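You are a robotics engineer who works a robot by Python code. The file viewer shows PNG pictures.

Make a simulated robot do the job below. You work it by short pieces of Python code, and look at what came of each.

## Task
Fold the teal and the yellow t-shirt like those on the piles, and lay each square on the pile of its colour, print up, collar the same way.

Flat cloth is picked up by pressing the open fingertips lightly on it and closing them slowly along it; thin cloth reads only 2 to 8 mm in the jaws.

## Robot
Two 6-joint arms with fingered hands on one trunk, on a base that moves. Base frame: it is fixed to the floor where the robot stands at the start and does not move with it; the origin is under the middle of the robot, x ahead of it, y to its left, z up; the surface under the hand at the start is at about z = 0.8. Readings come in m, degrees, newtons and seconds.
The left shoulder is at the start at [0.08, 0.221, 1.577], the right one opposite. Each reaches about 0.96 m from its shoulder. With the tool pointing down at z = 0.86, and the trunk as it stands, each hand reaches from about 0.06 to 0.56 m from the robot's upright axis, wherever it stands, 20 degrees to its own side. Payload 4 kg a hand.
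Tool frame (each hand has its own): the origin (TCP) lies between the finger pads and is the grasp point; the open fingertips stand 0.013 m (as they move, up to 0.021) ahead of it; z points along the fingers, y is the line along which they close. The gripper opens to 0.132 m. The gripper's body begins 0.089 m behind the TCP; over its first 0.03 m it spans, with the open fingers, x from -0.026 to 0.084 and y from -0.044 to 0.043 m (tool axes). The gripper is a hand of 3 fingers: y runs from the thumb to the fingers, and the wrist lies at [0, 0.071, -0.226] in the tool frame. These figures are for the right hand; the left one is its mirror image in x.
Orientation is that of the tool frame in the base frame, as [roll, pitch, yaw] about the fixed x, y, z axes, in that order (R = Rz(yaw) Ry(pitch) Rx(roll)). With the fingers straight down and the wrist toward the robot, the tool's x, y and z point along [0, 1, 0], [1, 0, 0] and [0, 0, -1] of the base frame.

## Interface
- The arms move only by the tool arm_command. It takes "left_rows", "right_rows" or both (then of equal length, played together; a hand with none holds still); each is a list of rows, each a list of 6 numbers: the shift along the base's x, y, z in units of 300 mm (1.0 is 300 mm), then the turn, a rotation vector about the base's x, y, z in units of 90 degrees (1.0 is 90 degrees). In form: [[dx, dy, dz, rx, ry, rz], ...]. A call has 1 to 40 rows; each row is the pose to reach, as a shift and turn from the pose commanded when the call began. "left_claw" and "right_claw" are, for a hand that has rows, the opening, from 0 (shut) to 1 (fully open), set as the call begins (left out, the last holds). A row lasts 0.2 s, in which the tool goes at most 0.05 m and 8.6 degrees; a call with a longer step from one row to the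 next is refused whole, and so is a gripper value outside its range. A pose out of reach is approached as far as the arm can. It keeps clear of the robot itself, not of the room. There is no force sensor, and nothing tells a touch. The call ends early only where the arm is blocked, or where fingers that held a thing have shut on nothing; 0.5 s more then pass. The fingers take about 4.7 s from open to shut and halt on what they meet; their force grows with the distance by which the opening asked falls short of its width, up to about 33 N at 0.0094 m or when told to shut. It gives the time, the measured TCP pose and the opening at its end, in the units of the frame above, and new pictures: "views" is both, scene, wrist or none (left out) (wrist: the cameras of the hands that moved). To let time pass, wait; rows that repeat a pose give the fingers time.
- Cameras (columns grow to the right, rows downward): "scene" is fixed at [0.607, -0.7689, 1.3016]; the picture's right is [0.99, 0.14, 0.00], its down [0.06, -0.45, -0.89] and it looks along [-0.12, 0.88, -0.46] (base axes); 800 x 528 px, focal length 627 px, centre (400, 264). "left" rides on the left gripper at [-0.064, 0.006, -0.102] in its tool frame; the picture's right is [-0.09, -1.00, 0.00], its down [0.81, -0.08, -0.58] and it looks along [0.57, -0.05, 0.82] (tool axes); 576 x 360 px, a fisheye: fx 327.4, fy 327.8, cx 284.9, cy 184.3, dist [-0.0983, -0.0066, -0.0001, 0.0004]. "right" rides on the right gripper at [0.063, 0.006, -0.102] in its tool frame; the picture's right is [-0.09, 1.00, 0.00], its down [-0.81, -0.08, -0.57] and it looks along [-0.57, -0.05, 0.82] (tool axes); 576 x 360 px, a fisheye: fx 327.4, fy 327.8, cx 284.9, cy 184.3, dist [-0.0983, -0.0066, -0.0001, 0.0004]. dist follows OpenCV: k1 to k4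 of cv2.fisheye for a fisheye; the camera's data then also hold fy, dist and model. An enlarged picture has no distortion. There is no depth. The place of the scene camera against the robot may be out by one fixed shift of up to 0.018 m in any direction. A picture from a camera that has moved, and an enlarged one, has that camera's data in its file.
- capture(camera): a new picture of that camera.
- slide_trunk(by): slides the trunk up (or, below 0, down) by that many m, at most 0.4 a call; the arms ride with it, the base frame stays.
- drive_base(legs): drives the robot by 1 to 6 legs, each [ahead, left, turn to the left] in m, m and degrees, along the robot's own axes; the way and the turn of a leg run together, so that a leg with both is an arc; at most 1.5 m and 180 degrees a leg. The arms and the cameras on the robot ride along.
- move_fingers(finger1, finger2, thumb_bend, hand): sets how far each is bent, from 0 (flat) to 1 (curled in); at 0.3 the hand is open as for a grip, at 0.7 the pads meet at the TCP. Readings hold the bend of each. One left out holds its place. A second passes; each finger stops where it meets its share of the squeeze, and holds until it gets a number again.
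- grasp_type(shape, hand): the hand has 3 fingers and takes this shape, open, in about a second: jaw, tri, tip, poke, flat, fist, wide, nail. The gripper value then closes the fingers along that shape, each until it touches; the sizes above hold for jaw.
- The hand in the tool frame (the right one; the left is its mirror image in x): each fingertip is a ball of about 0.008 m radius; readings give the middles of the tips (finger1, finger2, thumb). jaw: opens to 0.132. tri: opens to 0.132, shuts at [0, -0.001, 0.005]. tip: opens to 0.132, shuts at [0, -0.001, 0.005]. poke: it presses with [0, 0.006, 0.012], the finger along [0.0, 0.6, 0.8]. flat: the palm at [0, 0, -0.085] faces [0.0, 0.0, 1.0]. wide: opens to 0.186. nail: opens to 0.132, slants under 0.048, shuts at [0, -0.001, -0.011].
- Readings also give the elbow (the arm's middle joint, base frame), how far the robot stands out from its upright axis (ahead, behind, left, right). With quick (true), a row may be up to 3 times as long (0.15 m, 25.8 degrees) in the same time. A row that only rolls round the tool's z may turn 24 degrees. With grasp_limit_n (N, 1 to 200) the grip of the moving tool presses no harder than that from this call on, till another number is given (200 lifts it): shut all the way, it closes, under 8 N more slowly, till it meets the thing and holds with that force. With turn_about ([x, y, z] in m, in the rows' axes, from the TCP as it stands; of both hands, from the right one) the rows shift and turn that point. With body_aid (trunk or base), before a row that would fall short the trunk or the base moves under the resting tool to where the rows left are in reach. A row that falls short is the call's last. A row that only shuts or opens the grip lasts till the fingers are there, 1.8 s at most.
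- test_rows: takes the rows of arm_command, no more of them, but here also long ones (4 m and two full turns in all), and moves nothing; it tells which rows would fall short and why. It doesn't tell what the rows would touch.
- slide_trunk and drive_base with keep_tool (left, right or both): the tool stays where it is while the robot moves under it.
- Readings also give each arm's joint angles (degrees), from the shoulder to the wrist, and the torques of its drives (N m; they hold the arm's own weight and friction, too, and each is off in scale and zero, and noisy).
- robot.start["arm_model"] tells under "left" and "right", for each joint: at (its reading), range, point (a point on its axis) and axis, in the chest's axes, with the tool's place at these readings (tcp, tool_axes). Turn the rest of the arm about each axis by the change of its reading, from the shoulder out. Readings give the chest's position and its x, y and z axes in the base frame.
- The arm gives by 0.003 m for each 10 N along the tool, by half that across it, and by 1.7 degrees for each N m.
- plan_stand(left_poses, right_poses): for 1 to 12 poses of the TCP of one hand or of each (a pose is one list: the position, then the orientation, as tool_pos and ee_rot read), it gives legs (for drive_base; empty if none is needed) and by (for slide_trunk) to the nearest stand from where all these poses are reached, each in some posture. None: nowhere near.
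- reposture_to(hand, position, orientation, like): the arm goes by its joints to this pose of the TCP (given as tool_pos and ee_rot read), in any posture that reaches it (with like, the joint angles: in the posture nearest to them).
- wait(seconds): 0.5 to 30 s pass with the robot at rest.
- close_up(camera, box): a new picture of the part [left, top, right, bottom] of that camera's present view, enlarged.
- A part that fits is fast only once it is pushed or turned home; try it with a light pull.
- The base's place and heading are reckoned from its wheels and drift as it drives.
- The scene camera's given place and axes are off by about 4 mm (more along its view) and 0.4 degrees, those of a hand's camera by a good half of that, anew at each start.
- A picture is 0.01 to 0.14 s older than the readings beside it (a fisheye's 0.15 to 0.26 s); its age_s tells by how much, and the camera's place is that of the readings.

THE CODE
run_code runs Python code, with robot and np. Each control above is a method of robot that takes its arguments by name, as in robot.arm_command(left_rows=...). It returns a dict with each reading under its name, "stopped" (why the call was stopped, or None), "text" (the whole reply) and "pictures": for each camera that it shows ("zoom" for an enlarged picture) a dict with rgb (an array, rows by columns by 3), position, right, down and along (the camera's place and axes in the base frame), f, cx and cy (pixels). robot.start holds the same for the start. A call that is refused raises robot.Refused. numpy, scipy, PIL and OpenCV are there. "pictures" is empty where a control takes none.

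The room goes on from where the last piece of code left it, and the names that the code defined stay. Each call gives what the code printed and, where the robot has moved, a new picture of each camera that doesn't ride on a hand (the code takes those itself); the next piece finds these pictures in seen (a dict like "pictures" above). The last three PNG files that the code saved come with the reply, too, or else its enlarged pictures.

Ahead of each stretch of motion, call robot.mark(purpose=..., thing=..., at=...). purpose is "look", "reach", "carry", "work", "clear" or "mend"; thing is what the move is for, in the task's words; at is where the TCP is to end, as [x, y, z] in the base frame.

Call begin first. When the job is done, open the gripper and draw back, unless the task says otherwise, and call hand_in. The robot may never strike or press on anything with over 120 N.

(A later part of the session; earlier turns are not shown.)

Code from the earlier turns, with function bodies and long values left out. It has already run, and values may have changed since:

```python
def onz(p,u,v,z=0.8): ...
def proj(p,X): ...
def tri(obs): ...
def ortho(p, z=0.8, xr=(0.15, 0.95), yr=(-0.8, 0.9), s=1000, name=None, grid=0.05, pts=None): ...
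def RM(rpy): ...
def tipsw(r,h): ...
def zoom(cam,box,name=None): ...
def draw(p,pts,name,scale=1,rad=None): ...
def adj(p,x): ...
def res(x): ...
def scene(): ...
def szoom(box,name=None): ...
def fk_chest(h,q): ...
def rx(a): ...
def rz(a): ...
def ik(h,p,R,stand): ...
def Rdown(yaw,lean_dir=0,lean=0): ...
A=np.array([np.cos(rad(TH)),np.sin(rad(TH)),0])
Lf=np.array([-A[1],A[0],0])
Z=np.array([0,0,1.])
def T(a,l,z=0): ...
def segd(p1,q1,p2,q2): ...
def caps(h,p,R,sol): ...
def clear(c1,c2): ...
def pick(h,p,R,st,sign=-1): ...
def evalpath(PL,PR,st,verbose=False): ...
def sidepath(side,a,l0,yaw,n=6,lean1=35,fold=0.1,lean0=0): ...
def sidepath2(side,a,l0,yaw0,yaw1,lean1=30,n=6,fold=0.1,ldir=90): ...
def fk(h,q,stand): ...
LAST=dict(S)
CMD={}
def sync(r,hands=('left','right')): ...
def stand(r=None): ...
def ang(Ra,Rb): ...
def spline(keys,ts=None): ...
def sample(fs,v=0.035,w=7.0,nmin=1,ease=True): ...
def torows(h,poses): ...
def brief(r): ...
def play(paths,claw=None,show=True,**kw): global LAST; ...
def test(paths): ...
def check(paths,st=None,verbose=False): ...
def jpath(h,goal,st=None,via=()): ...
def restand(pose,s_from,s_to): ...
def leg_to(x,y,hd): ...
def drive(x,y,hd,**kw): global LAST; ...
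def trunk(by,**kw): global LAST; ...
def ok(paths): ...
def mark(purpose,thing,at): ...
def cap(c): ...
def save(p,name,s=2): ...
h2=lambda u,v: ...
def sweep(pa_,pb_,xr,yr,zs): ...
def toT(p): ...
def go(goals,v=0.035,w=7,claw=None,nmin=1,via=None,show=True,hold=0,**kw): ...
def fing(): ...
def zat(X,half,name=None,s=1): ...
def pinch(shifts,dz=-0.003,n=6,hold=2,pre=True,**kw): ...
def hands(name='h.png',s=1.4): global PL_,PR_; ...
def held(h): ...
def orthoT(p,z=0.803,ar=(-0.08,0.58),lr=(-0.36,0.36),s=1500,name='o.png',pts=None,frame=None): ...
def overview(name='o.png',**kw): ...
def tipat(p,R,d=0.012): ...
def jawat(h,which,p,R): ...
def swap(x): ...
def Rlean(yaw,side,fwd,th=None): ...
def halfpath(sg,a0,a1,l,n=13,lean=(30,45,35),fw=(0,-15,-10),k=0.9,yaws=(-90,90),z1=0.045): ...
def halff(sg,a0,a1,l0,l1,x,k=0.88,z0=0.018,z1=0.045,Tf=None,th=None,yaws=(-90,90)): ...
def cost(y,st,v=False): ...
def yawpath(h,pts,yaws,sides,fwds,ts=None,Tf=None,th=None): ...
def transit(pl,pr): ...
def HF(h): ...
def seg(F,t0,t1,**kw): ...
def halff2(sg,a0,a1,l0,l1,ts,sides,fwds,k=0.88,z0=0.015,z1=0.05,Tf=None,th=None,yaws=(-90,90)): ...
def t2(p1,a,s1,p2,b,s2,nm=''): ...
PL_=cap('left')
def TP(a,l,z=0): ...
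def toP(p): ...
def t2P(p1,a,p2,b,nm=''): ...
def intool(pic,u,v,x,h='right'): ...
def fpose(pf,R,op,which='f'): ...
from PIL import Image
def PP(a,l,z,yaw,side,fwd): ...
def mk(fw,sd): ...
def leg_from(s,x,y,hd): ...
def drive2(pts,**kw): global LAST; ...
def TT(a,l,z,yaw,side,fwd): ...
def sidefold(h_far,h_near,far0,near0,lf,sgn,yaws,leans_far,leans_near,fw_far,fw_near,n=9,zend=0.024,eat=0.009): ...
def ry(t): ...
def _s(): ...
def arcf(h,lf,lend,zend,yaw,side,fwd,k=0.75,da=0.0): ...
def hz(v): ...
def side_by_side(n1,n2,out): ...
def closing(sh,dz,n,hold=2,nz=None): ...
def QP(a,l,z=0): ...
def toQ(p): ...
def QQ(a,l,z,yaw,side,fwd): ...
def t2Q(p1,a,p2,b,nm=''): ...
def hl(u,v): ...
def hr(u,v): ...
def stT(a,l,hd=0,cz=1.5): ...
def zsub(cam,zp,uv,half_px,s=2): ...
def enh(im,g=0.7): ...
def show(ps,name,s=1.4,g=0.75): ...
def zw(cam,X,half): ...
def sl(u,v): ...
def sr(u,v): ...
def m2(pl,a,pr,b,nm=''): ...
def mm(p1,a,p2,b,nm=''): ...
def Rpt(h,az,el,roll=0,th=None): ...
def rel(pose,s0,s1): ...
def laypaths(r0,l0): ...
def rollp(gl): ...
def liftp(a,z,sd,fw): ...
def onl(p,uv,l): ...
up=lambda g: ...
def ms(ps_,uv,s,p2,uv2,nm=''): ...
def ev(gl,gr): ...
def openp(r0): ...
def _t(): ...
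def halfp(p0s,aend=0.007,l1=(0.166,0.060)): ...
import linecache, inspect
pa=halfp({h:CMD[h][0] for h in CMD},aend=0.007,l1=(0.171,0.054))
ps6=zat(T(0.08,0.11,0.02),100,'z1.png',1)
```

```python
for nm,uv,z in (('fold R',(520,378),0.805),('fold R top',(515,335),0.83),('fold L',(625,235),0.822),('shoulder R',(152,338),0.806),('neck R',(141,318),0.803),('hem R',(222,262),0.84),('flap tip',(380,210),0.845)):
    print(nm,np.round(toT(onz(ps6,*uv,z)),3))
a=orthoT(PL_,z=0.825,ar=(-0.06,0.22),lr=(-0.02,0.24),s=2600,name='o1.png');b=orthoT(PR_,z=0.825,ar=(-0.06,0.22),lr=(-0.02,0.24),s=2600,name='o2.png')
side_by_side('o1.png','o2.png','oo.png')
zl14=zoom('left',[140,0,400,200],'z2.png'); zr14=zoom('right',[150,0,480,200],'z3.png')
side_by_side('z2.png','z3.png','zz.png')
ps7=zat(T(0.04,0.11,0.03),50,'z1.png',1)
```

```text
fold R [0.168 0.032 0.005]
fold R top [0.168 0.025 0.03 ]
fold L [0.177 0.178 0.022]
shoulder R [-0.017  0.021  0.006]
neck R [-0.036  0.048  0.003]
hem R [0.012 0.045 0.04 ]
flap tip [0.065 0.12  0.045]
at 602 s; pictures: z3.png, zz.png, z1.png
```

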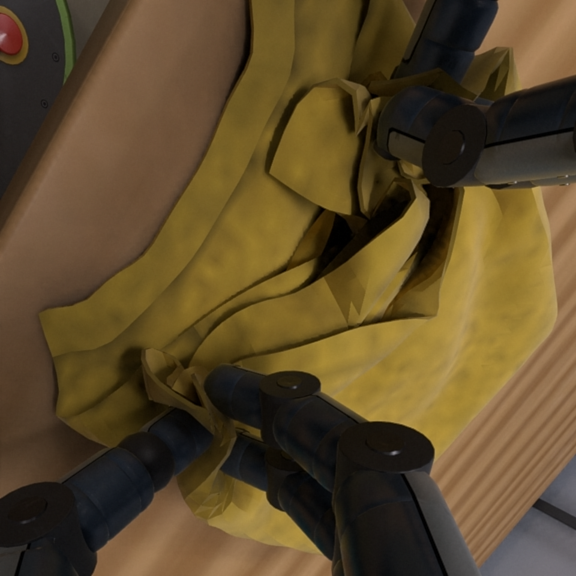

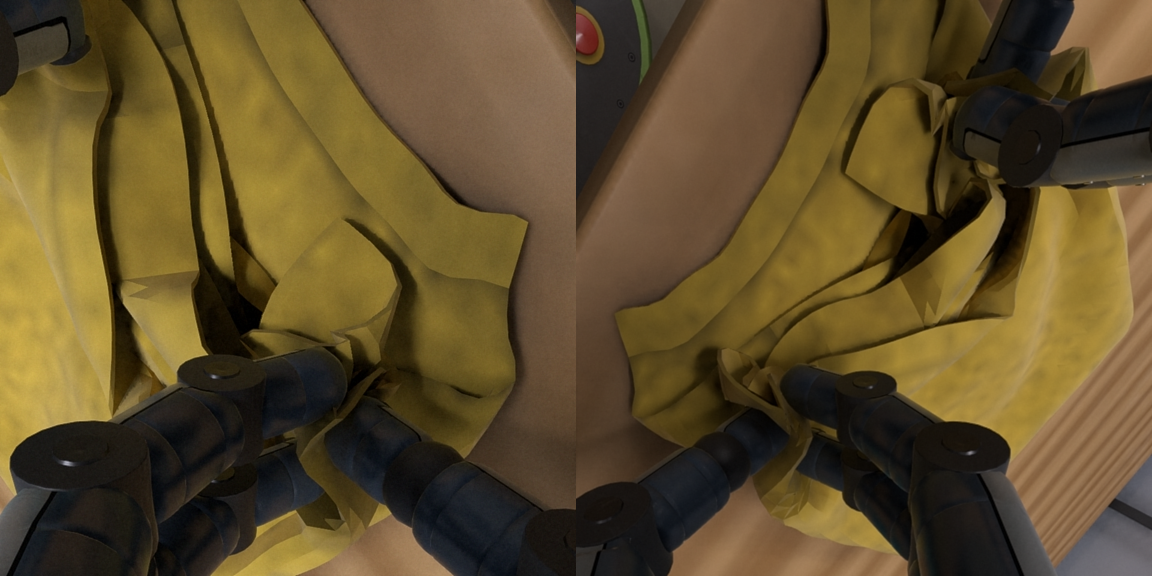

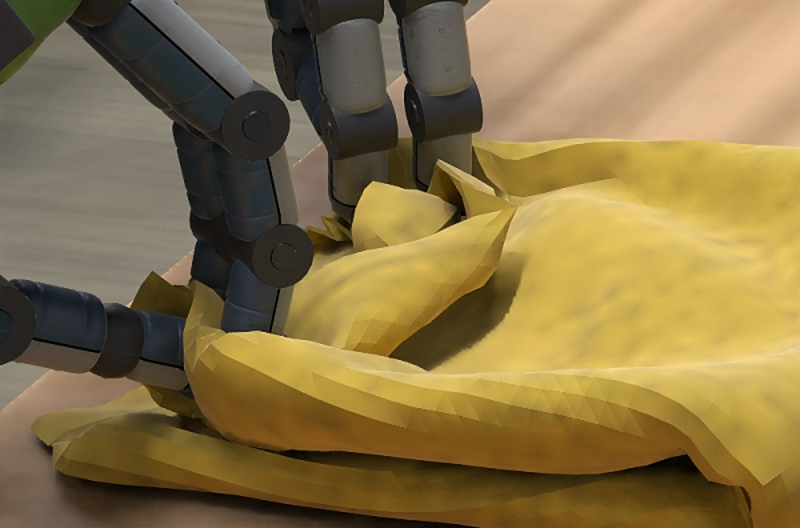

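```python
print([np.round(toT(x),4).tolist() for h in ('left','right') for x in tipsw(LAST,h)])
def _t():
    st=stand()
    for cz in (1.5,1.54,1.57):
        for yaw,side,fwd,op in ((55,11.5,-8,0.056),(55,15,-8,0.05),(50,15,-10,0.05),(48,18,-12,0.05),(45,16,-12,0.052),(50,18,-14,0.052)):
            RL=Rlean(-yaw,side,fwd); RR=Rlean(yaw,-side,fwd)
            gl=fpose(T(-0.008,0.209,0.0075),RL,op,'t'); gr=fpose(T(-0.008,0.017,0.0075),RR,op,'t')
            print(cz,(yaw,side,fwd,op),np.array(evalpath([gl],[gr],(*st[:3],cz))).tolist(),np.round(toT(gl[0]),3),[np.round(toT(gl[0]+gl[1]@[x,op/2+0.008,0.005]),3).tolist() for x in (-0.012,0.012)])
    RL=Rlean(-55,11.5,-8); gl=fpose(T(-0.035,0.2225,0.0075),RL,0.056,'t'); print('teal',np.round(toT(gl[0]),3),[np.round(toT(gl[0]+gl[1]@[x,0.036,0.005]),3).tolist() for x in (-0.012,0.012)])
_t()
Image.open('oo.png').save('oo2.png')
```

```text
[[0.0044, 0.1576, 0.0331], [0.0218, 0.1725, 0.0347], [0.0058, 0.1747, 0.0264], [0.0036, 0.069, 0.0342], [0.0219, 0.0529, 0.0359], [0.0053, 0.0518, 0.0294]]
1.5 (55, 11.5, -8, 0.056) [31.5, 0.002, 0.0] [0.012 0.18  0.02 ] [[0.023, 0.144, 0.024], [0.043, 0.158, 0.024]]
1.5 (55, 15, -8, 0.05) [33.8, 0.037, 0.0] [0.01  0.184 0.021] [[0.019, 0.15, 0.026], [0.039, 0.163, 0.026]]
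1.5 (50, 15, -10, 0.05) [35.9, 0.048, 0.0] [0.012 0.185 0.022] [[0.024, 0.152, 0.028], [0.043, 0.168, 0.027]]
1.5 (48, 18, -12, 0.05) [37.4, 0.07, 0.0] [0.013 0.187 0.024] [[0.026, 0.155, 0.032], [0.043, 0.171, 0.03]]
1.5 (45, 16, -12, 0.052) [38.5, 0.057, 0.0] [0.015 0.187 0.023] [[0.03, 0.155, 0.03], [0.047, 0.172, 0.029]]
1.5 (50, 18, -14, 0.052) [36.5, 0.07, 0.0] [0.012 0.186 0.025] [[0.024, 0.152, 0.034], [0.042, 0.168, 0.033]]
1.54 (55, 11.5, -8, 0.056) [37.8, 0.002, 0.0] [0.012 0.18  0.02 ] [[0.023, 0.144, 0.024], [0.043, 0.158, 0.024]]
1.54 (55, 15, -8, 0.05) [40.0, 0.037, 0.0] [0.01  0.184 0.021] [[0.019, 0.15, 0.026], [0.039, 0.163, 0.026]]
1.54 (50, 15, -10, 0.05) [41.5, 0.048, 0.0] [0.012 0.185 0.022] [[0.024, 0.152, 0.028], [0.043, 0.168, 0.027]]
1.54 (48, 18, -12, 0.05) [39.3, 0.07, 0.0] [0.013 0.187 0.024] [[0.026, 0.155, 0.032], [0.043, 0.171, 0.03]]
1.54 (45, 16, -12, 0.052) [40.4, 0.057, 0.0] [0.015 0.187 0.023] [[0.03, 0.155, 0.03], [0.047, 0.172, 0.029]]
1.54 (50, 18, -14, 0.052) [38.5, 0.07, 0.0] [0.012 0.186 0.025] [[0.024, 0.152, 0.034], [0.042, 0.168, 0.033]]
1.57 (55, 11.5, -8, 0.056) [42.6, 0.002, 0.0] [0.012 0.18  0.02 ] [[0.023, 0.144, 0.024], [0.043, 0.158, 0.024]]
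1.57 (55, 15, -8, 0.05) [44.1, 0.037, 0.0] [0.01  0.184 0.021] [[0.019, 0.15, 0.026], [0.039, 0.163, 0.026]]
1.57 (50, 15, -10, 0.05) [43.4, 0.048, 0.0] [0.012 0.185 0.022] [[0.024, 0.152, 0.028], [0.043, 0.168, 0.027]]
1.57 (48, 18, -12, 0.05) [41.2, 0.07, 0.0] [0.013 0.187 0.024] [[0.026, 0.155, 0.032], [0.043, 0.171, 0.03]]
1.57 (45, 16, -12, 0.052) [42.2, 0.057, 0.0] [0.015 0.187 0.023] [[0.03, 0.155, 0.03], [0.047, 0.172, 0.029]]
1.57 (50, 18, -14, 0.052) [40.3, 0.07, 0.0] [0.012 0.186 0.025] [[0.024, 0.152, 0.034], [0.042, 0.168, 0.033]]
teal [-0.015  0.194  0.02 ] [[-0.004, 0.157, 0.024], [0.016, 0.171, 0.024]]
at 602 s; pictures: oo2.png
```

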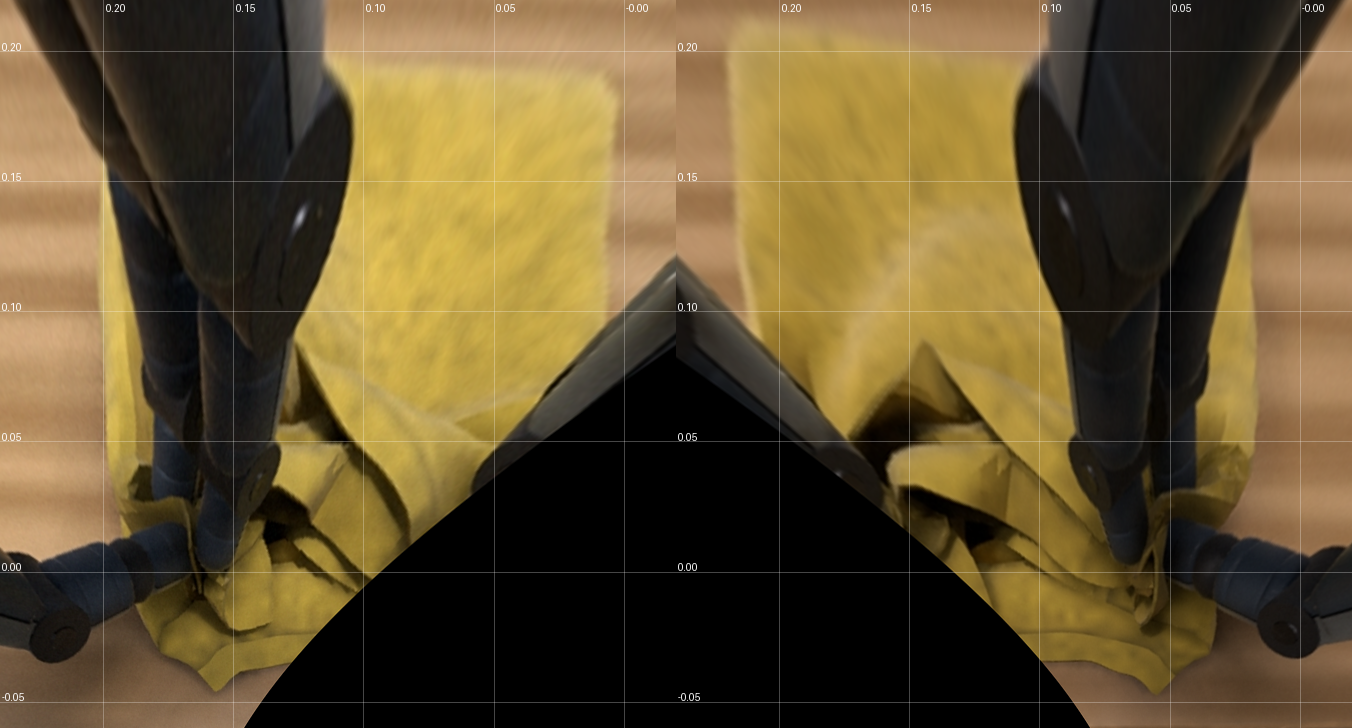

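```python
def _t():
    pa={}
    for h,s in (('left',1),('right',-1)):
        p,R=CMD[h]
        f=yawpath(h,[p,p-A*0.010+s*Lf*0.014,p-A*0.018+s*Lf*0.030+Z*0.000,p-A*0.014+s*Lf*0.034+Z*0.018,p-A*0.002+s*Lf*0.026+Z*0.034],s*np.array([-48,-48,-49,-50,-52]),s*np.array([22,22,21,18,15]),[-24,-24,-22,-18,-14],ts=[0,0.25,0.55,0.78,1])
        pa[h]=[(p,R)]*2+[f(x) for x in (0.06,0.15,0.25,0.35,0.45,0.55,0.68,0.82,0.94,1)]
    return pa
pa=_t(); print(len(pa['left']),check(pa)); assert ok(pa)
mark('clear','yellow t-shirt: hem corners',pa['right'][-1][0])
play(pa,claw={'left':0.036,'right':0.036})
hands(); ps6=zat(T(0.06,0.11,0.02),85,'z1.png',1)
```

```text
12 (np.float64(27.5), np.float64(0.047), np.float64(7.2))
t 605.0 stopped None base [0.0643, 0.4295, -8.2] chest z 1.4993
  left [0.2899, 0.4787, 0.8705] [159.5, -1.5, 30.0] w 0.0369 err mm [0.6, 0.5, 0.5] 0.3 q [-47.9, -30.2, 0.0, 118.3, -2.8, -107.5, -3.9]
  right [0.2648, 0.3113, 0.8707] [159.7, 1.7, 133.0] w 0.0365 err mm [-0.1, 0.3, 0.7] 0.4 q [-45.2, -31.7, 0.0, 119.1, -3.9, -106.8, -6.4]
at 605 s; pictures: scene, h.png, z1.png
```

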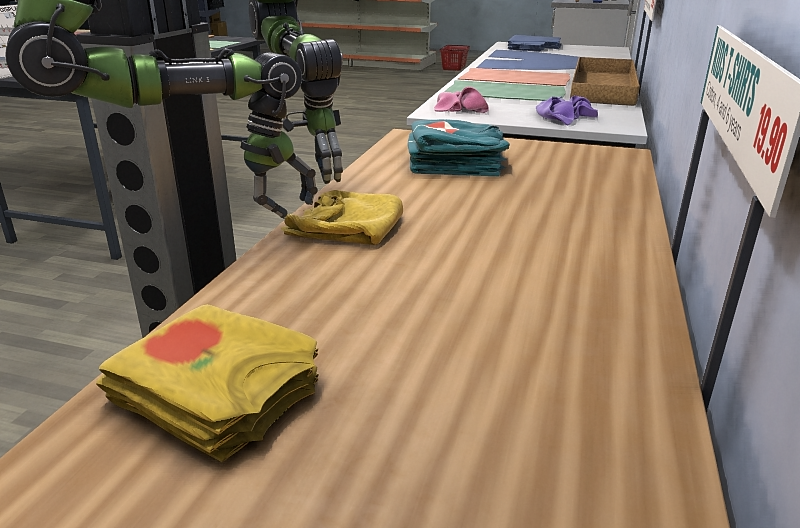

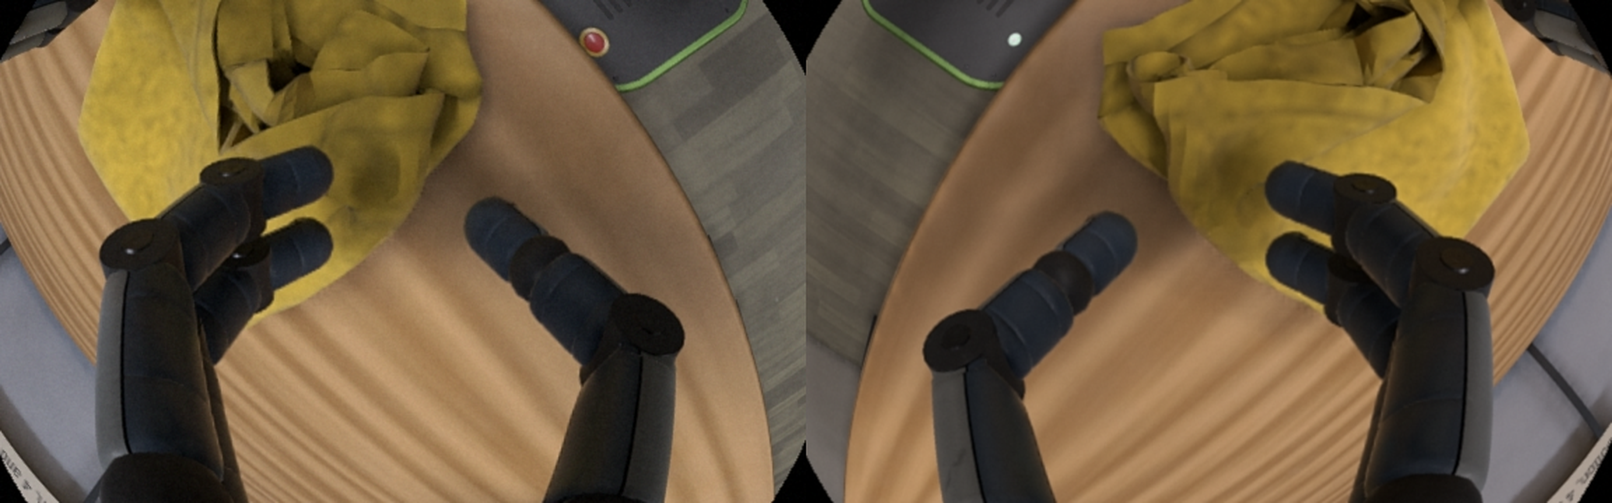

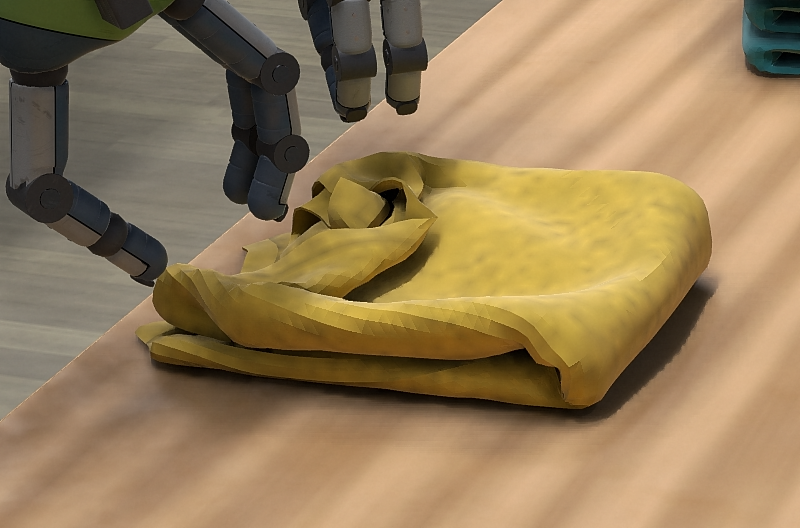

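```python
zl14=zoom('left',[120,0,360,180],'z2.png'); zr14=zoom('right',[200,0,480,180],'z3.png')
save(zl14,'z2.png',1.3); save(zr14,'z3.png',1.3)
side_by_side('z2.png','z3.png','zz.png')
ps7=zat(T(0.03,0.11,0.03),48,'z1.png',1)
a=orthoT(PL_,z=0.835,ar=(-0.06,0.2),lr=(0.0,0.24),s=2800,name='o1.png');b=orthoT(PR_,z=0.835,ar=(-0.06,0.2),lr=(0.0,0.24),s=2800,name='o2.png')
side_by_side('o1.png','o2.png','oo.png')
Image.open('zz.png').save('zz2.png');Image.open('z1.png').save('z12.png');Image.open('oo.png').save('oo2.png')
ms(ps6,(437,218),1,PR_,hr(1428,100),'flap tip')
ms(ps6,(165,268),1,PR_,hr(1130,62),'R hem corner')
ms(ps6,(150,347),1,PR_,hr(1100,120),'R shoulder')
```

```text
flap tip [0.0687 0.1306 0.035 ] [0.0005 0.0005]
R hem corner [-0.0272  0.0518  0.0305] [0.004 0.004]
R shoulder [-0.019   0.0267  0.0075] [0.0008 0.0008]
at 605 s; pictures: zz2.png, z12.png, oo2.png
```

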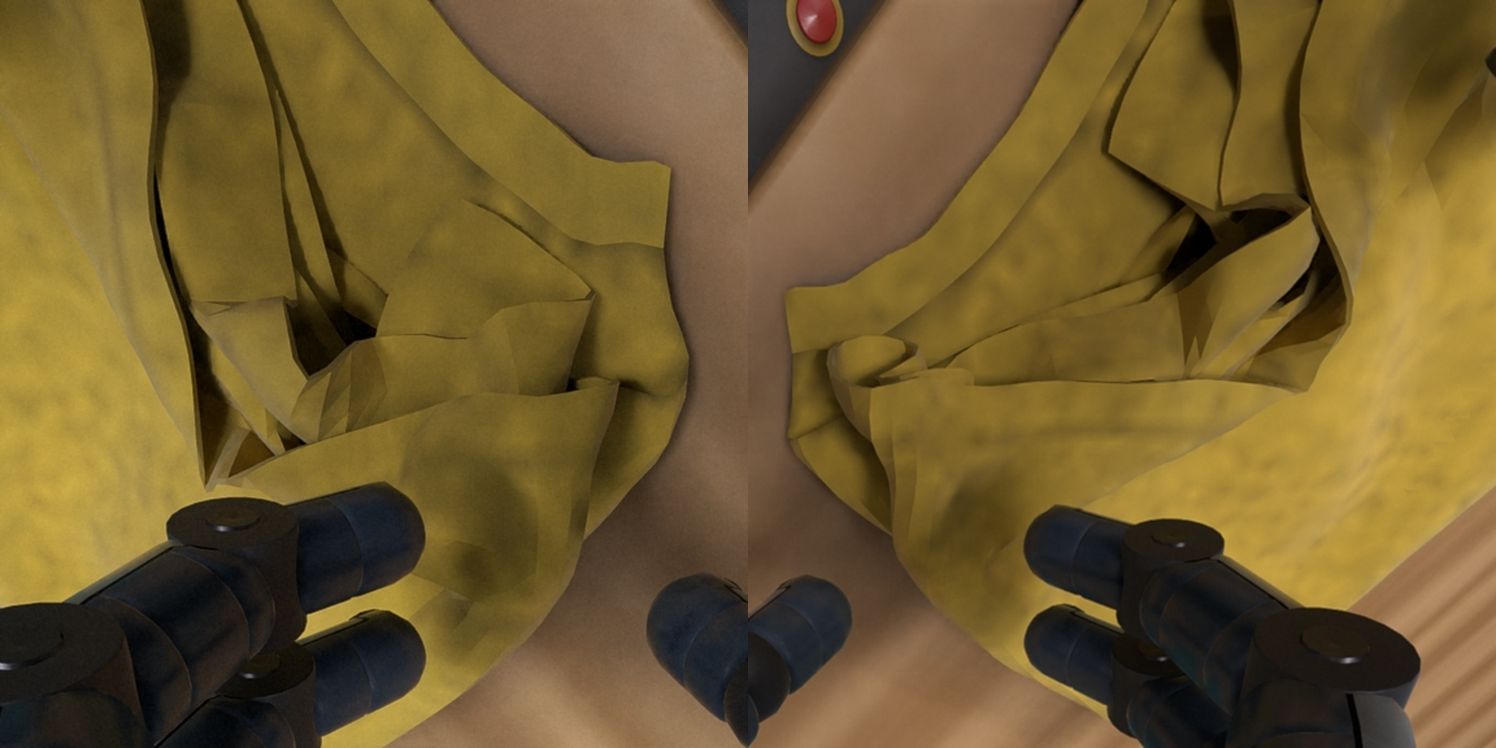

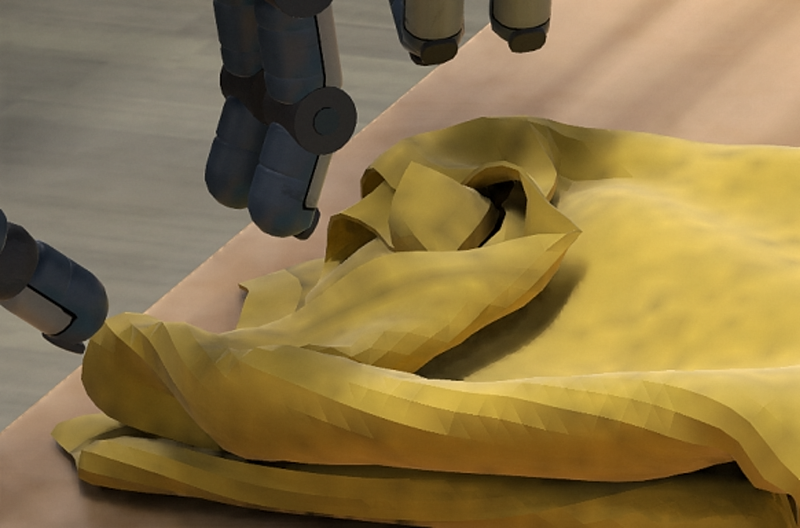

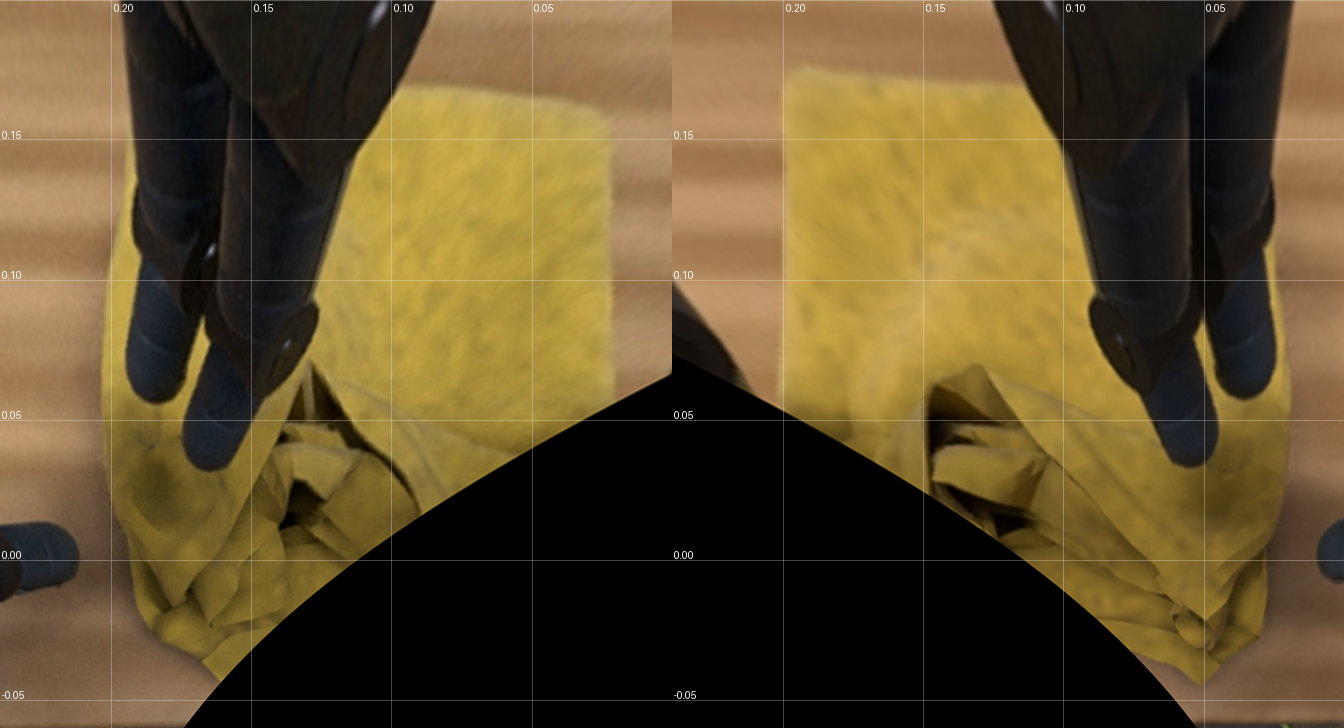

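```python
def sweep(yaw,side,fwd,op=0.036):
    R=Rlean(yaw,side,fwd)
    pts=[(0.094,0.124,0.056),(0.088,0.122,0.033),(0.062,0.122,0.033),(0.035,0.12,0.041),(0.005,0.118,0.039),(-0.018,0.118,0.033)]
    ps=[fpose(T(*q),R,op,'f') for q in pts]
    return ps
for yaw,side,fwd in ((-10,20,8),(-20,18,5),(-30,15,3),(-40,15,0),(-25,22,0),(-15,25,5),(-30,22,-4)):
    ps=sweep(yaw,side,fwd); R=ps[0][1]
    print((yaw,side,fwd),np.array(evalpath(ps,[CMD['right']]*len(ps),stand())).tolist(),[np.round(toT(ps[1][0]+R@x),3).tolist() for x in ([-0.012,0.026,0.005],[0.012,0.026,0.005],[0,-0.027,0.004])])
```

```text
(-10, 20, 8) [13.3, 0.013, 4.5] [[0.086, 0.111, 0.037], [0.09, 0.133, 0.029], [0.036, 0.132, 0.038]]
(-20, 18, 5) [15.6, 0.008, 4.3] [[0.084, 0.111, 0.037], [0.092, 0.133, 0.029], [0.038, 0.14, 0.033]]
(-30, 15, 3) [16.7, 0.008, 4.6] [[0.082, 0.112, 0.036], [0.094, 0.132, 0.03], [0.042, 0.148, 0.03]]
(-40, 15, 0) [20.5, 0.019, 5.0] [[0.08, 0.113, 0.035], [0.096, 0.131, 0.031], [0.047, 0.155, 0.025]]
(-25, 22, 0) [22.7, 0.017, 4.8] [[0.083, 0.112, 0.037], [0.093, 0.132, 0.029], [0.04, 0.143, 0.026]]
(-15, 25, 5) [18.6, 0.02, 4.4] [[0.085, 0.112, 0.038], [0.091, 0.132, 0.028], [0.037, 0.136, 0.032]]
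(-30, 22, -4) [27.0, 0.022, 5.3] [[0.082, 0.112, 0.036], [0.094, 0.132, 0.03], [0.042, 0.146, 0.021]]
at 605 s; pictures: none, as the robot has not moved
```

```python
ps_=sweep(-14,24,7,0.046); R=ps_[0][1]
f1=spline([CMD['left'],(ps_[0][0]+Z*0.016-A*0.02+Lf*0.015,Rlean(-20,23,4)),ps_[0],ps_[1]],[0,0.6,0.85,1])
p1=sample({'left':f1},0.025,7)
f2=spline(ps_[1:],[0,0.25,0.5,0.78,1])
p2=sample({'left':f2},0.014,7)
pa={'left':p1['left']+p2['left']}
print(len(pa['left']),evalpath(pa['left'],[CMD['right']]*len(pa['left']),stand())); assert ok(pa)
mark('work','yellow t-shirt: smooth the hem flat',pa['left'][-1][0])
play(pa,claw={'left':0.046})
hands(); ps6=zat(T(0.06,0.11,0.02),85,'z1.png',1)
```

```text
19 (np.float64(15.5), np.float64(0.019), np.float64(6.1))
left hand would fall short: row 4, 5, 6, 7, 8, 9, 10, 11, 12, 13, 14, 15 (row 4: joint 5 at its end (1 is at the shoulder); short by 0.008 m and 5.0 degrees; another posture of the arm reaches the last pose; with body_aid the robot looks for a place from which the rows are in reach)
left fingertips at the last pose, as now bent (base frame): [[0.246, 0.395, 0.838], [0.255, 0.416, 0.828], [0.201, 0.427, 0.835]]
Traceback (most recent call last):
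  File "code296", line 7, in <module>
    print(len(pa['left']),evalpath(pa['left'],[CMD['right']]*len(pa['left']),stand())); assert ok(pa)
                                                                                               ~~^^^^
AssertionError
at 605 s; pictures: scene
```

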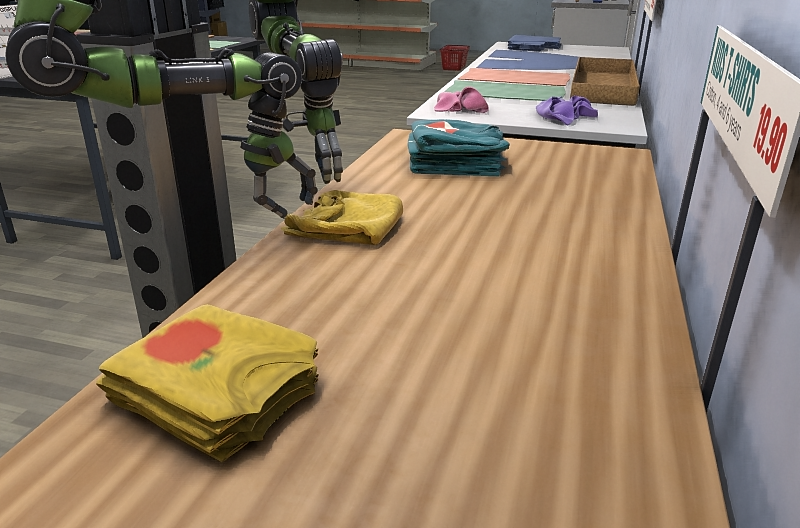

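```python
def mk(yaw,side,fwd,op=0.046):
    ps_=sweep(yaw,side,fwd,op)
    f1=spline([CMD['left'],(ps_[0][0]+Z*0.016-A*0.02+Lf*0.015,Rlean(yaw-5,side-1,fwd-2)),ps_[0],ps_[1]],[0,0.6,0.85,1])
    p1=sample({'left':f1},0.025,7)
    p2=sample({'left':spline(ps_[1:],[0,0.25,0.5,0.78,1])},0.014,7)
    return {'left':p1['left']+p2['left']}
for o in ((-14,24,0),(-20,22,0),(-25,22,-2),(-30,18,0),(-40,15,0),(-20,20,-5)):
    pa=mk(*o); n=len(pa['left'])
    t=robot.test_rows(left_rows=torows('left',pa['left']))['text']
    print(o,np.array(evalpath(pa['left'],[CMD['right']]*n,stand())).tolist(),np.array(evalpath(pa['left'],[CMD['right']]*n,(*stand()[:3],1.56))).tolist(),t[:110])
print([ (j['range']) for j in robot.start['arm_model']['left']['joints']] if 'joints' in robot.start['arm_model']['left'] else robot.start['arm_model']['left'].keys())
```

```text
(-14, 24, 0) [21.6, 0.014, 5.4] [31.4, 0.014, 5.9] left hand would fall short: row 6, 7 (row 6: joint 5 at its end (1 is at the shoulder); short by 0.015 m and 7
(-20, 22, 0) [21.2, 0.015, 5.5] [31.1, 0.015, 6.0] left hand would fall short: row 4, 5, 6 (row 4: joint 5 at its end (1 is at the shoulder); short by 0.005 m an
(-25, 22, -2) [23.9, 0.019, 5.0] [33.9, 0.019, 5.3] left hand would fall short: row 5, 6 (row 5: joint 5 at its end (1 is at the shoulder); short by 0.009 m and 3
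(-30, 18, 0) [20.1, 0.016, 5.2] [30.2, 0.016, 5.6] left hand would fall short: row 3, 4, 5, 6 (row 3: joint 5 at its end (1 is at the shoulder); short by 0.009 m
(-40, 15, 0) [19.6, 0.021, 6.6] [29.8, 0.021, 6.3] left hand would fall short: row 2, 3, 4, 5, 6, 7, 8, 9, 10 (row 2: joint 5 at its end (1 is at the shoulder); 
(-20, 20, -5) [24.8, 0.01, 4.9] [34.7, 0.01, 5.4] every row is in reach
left fingertips at the last pose, as now bent (base frame): [[0.245, 0.396, 0.836], [0.2
dict_keys(['at', 'range', 'point', 'axis', 'slides', 'tcp', 'tool_axes'])
at 605 s; pictures: scene
```

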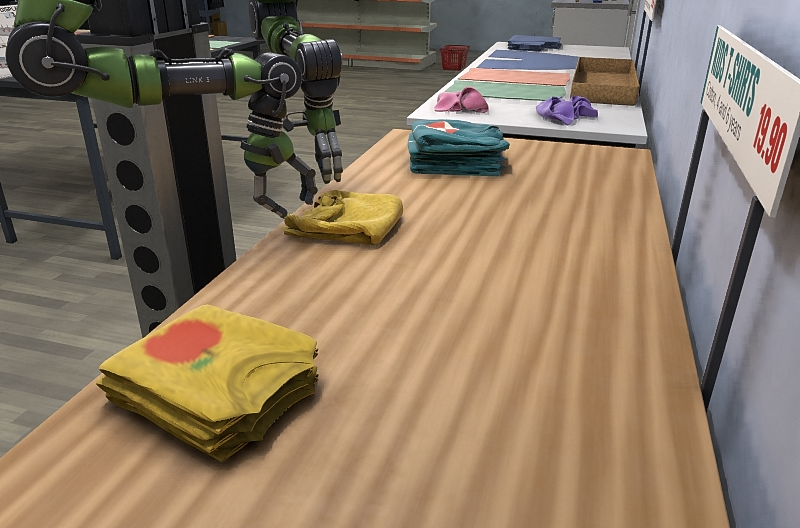

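```python
def liftp(p0s,zt=0.295,at=0.19,yaw0=50,side0=15,fwd0=-10):
    fs={}
    for h,s in (('left',1),('right',-1)):
        p=p0s[h]; a0,l,z0=toT(p)
        fs[h]=yawpath(h,[p,p+Z*0.03+A*0.004,p+Z*0.075+A*0.022,T(a0+0.085,l,0.17),T(at-0.028,l,zt-0.06),T(at,l,zt)],s*np.array([-yaw0,-yaw0+3,-40,-22,-6,0]),s*np.array([side0,19,28,33,34,33]),[fwd0,-15,-24,-36,-46,-50],ts=[0,0.12,0.3,0.58,0.82,1])
    return sample(fs,0.028,6.5)
def _t():
    st=stand()
    for cz in (1.53,1.545,1.56,1.58):
        pa=mk(-14,24,5); n=len(pa['left'])
        pl=liftp({'left':T(0.02,0.175,0.018),'right':T(0.02,0.051,0.018)})
        fs={}
        for h,s in (('left',1),('right',-1)):
            pts=[T(0.19,0.113+s*0.062,0.295)]+[T(0.125+a,0.113+s*0.062,z) for a,z in ((0,0.26),(-0.025,0.228),(0.03,0.2),(0.09,0.162),(0.14,0.12),(0.165,0.092))]
            fs[h]=yawpath(h,pts,s*np.array([0,0,0,8,24,40,52]),s*np.array([33,32,30,31,33,34,40]),[-50,-50,-48,-45,-36,-24,-6],ts=[0,0.2,0.32,0.48,0.68,0.87,1])
        pd=sample(fs,0.025,6)
        print(cz,np.array(evalpath(pa['left'],[CMD['right']]*n,(*st[:3],cz))).tolist(),np.array(check(pl,(*st[:3],cz))).tolist(),np.array(check(pd,(*st[:3],cz))).tolist())
_t()
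```

```text
1.53 [22.0, 0.017, 5.8] [10.9, 0.042, 6.0] [9.5, 0.045, 7.8]
1.545 [24.4, 0.017, 6.0] [13.1, 0.042, 6.2] [11.8, 0.045, 8.4]
1.56 [26.9, 0.017, 6.1] [15.3, 0.042, 6.3] [14.2, 0.045, 9.2]
1.58 [30.2, 0.017, 6.4] [18.4, 0.042, 6.5] [17.5, 0.045, 10.9]
at 605 s; pictures: none, as the robot has not moved
```

```python
mark('reach','yellow t-shirt: the turned-up hem',T(0.065,0.13,0.04))
trunk(0.07,keep_tool='both')
pa=mk(-14,24,5); n=len(pa['left'])
print(n,evalpath(pa['left'],[CMD['right']]*n,stand())); assert ok(pa)
mark('work','yellow t-shirt: smooth the hem flat',pa['left'][-1][0])
play(pa,claw={'left':0.046})
hands(); ps6=zat(T(0.06,0.11,0.02),85,'z1.png',1)
```

```text
t 606.7 stopped None base [0.0643, 0.4295, -8.2] chest z 1.5701
  left [0.2899, 0.4786, 0.8697] [159.5, -1.6, 30.0] w 0.0369 err mm [0.0, 0.0, 0.0] 0.0 q [-47.9, -27.5, 0.0, 104.4, -2.8, -96.4, -3.3]
  right [0.2655, 0.3116, 0.8697] [159.7, 1.8, 132.9] w 0.0365 err mm [0.0, 0.0, 0.0] 0.0 q [-45.1, -28.8, 0.0, 105.2, -3.8, -95.8, -5.7]
19 (np.float64(28.6), np.float64(0.015), np.float64(6.2))
t 611.0 stopped None base [0.0643, 0.4295, -8.2] chest z 1.57
  left [0.2273, 0.4165, 0.8375] [178.9, 24.3, 67.2] w 0.0464 err mm [0.2, -0.4, 0.5] 0.3 q [-39.1, -18.7, 0.0, 87.6, 34.1, -98.8, 12.1]
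  right [0.2656, 0.3114, 0.8701] [159.7, 1.7, 133.0] w 0.0365 err mm [0.1, -0.2, 0.4] 0.1 q [-45.1, -28.8, 0.0, 105.3, -3.8, -95.8, -5.8]
at 611 s; pictures: scene, h.png, z1.png
```

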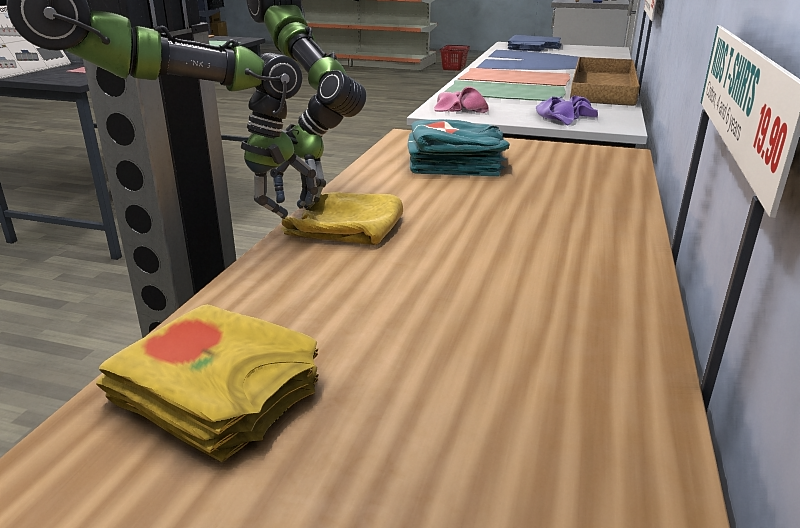

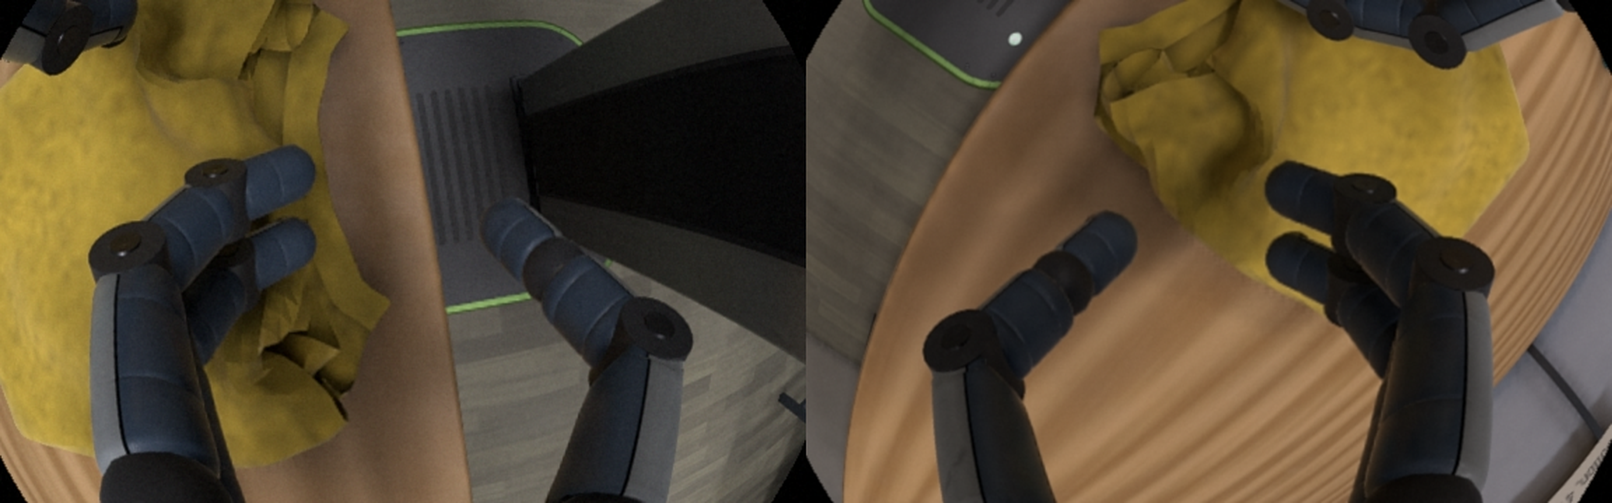

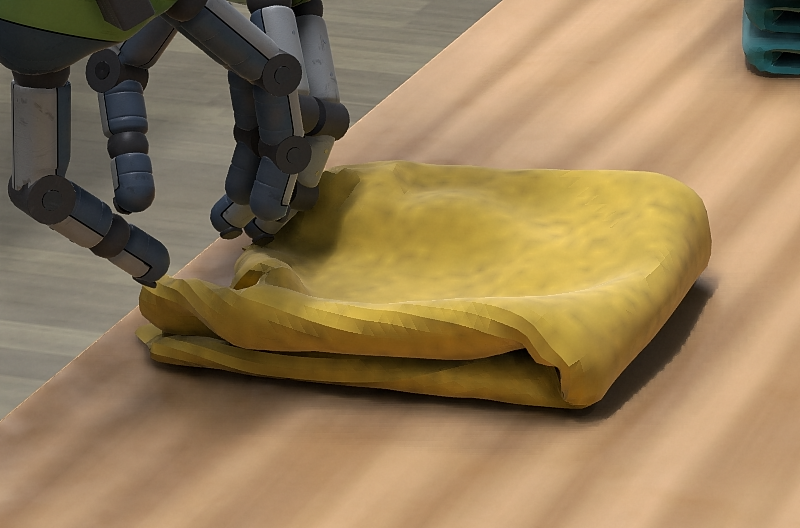

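```python
zl14=zoom('left',[90,0,330,360],'z2.png'); zr14=zoom('right',[180,0,400,200],'z3.png')
save(zl14,'z2.png',1.3); save(zr14,'z3.png',1.3)
side_by_side('z2.png','z3.png','zz.png')
a=orthoT(PL_,z=0.81,ar=(-0.07,0.2),lr=(0.0,0.24),s=2800,name='o1.png');b=orthoT(PR_,z=0.81,ar=(-0.07,0.2),lr=(0.0,0.24),s=2800,name='o2.png')
side_by_side('o1.png','o2.png','oo.png')
Image.open('zz.png').save('zz2.png');Image.open('oo.png').save('oo2.png')
m2(PL_,(348,30),PR_,(1100,29),'R neck tip')
ms(ps6,(150,347),1,PR_,hr(1096,118),'R shoulder')
ms(ps6,(141,285),1,PR_,hr(1110,104),'R hem corner')
for nm,uv,z in (('L neck tip',(388,298),0.803),('L shoulder',(355,385),0.807),('L hem',(345,420),0.828),('L side',(250,468),0.82),('L side2',(20,438),0.825)):
    print(nm,np.round(toT(onz(PL_,*hl(*uv),z)),3))
```

```text
R neck tip [-0.0399  0.0534 -0.0084] [0.001 0.001]
R shoulder [-0.0196  0.0268  0.0073] [0.0004 0.0004]
R hem corner [-0.0259  0.0358  0.0308] [0.0004 0.0004]
L neck tip [-0.04   0.154  0.003]
L shoulder [-0.023  0.184  0.007]
L hem [-0.02   0.186  0.028]
L side [0.025 0.211 0.02 ]
L side2 [0.194 0.207 0.025]
at 611 s; pictures: oo.png, zz2.png, oo2.png
```

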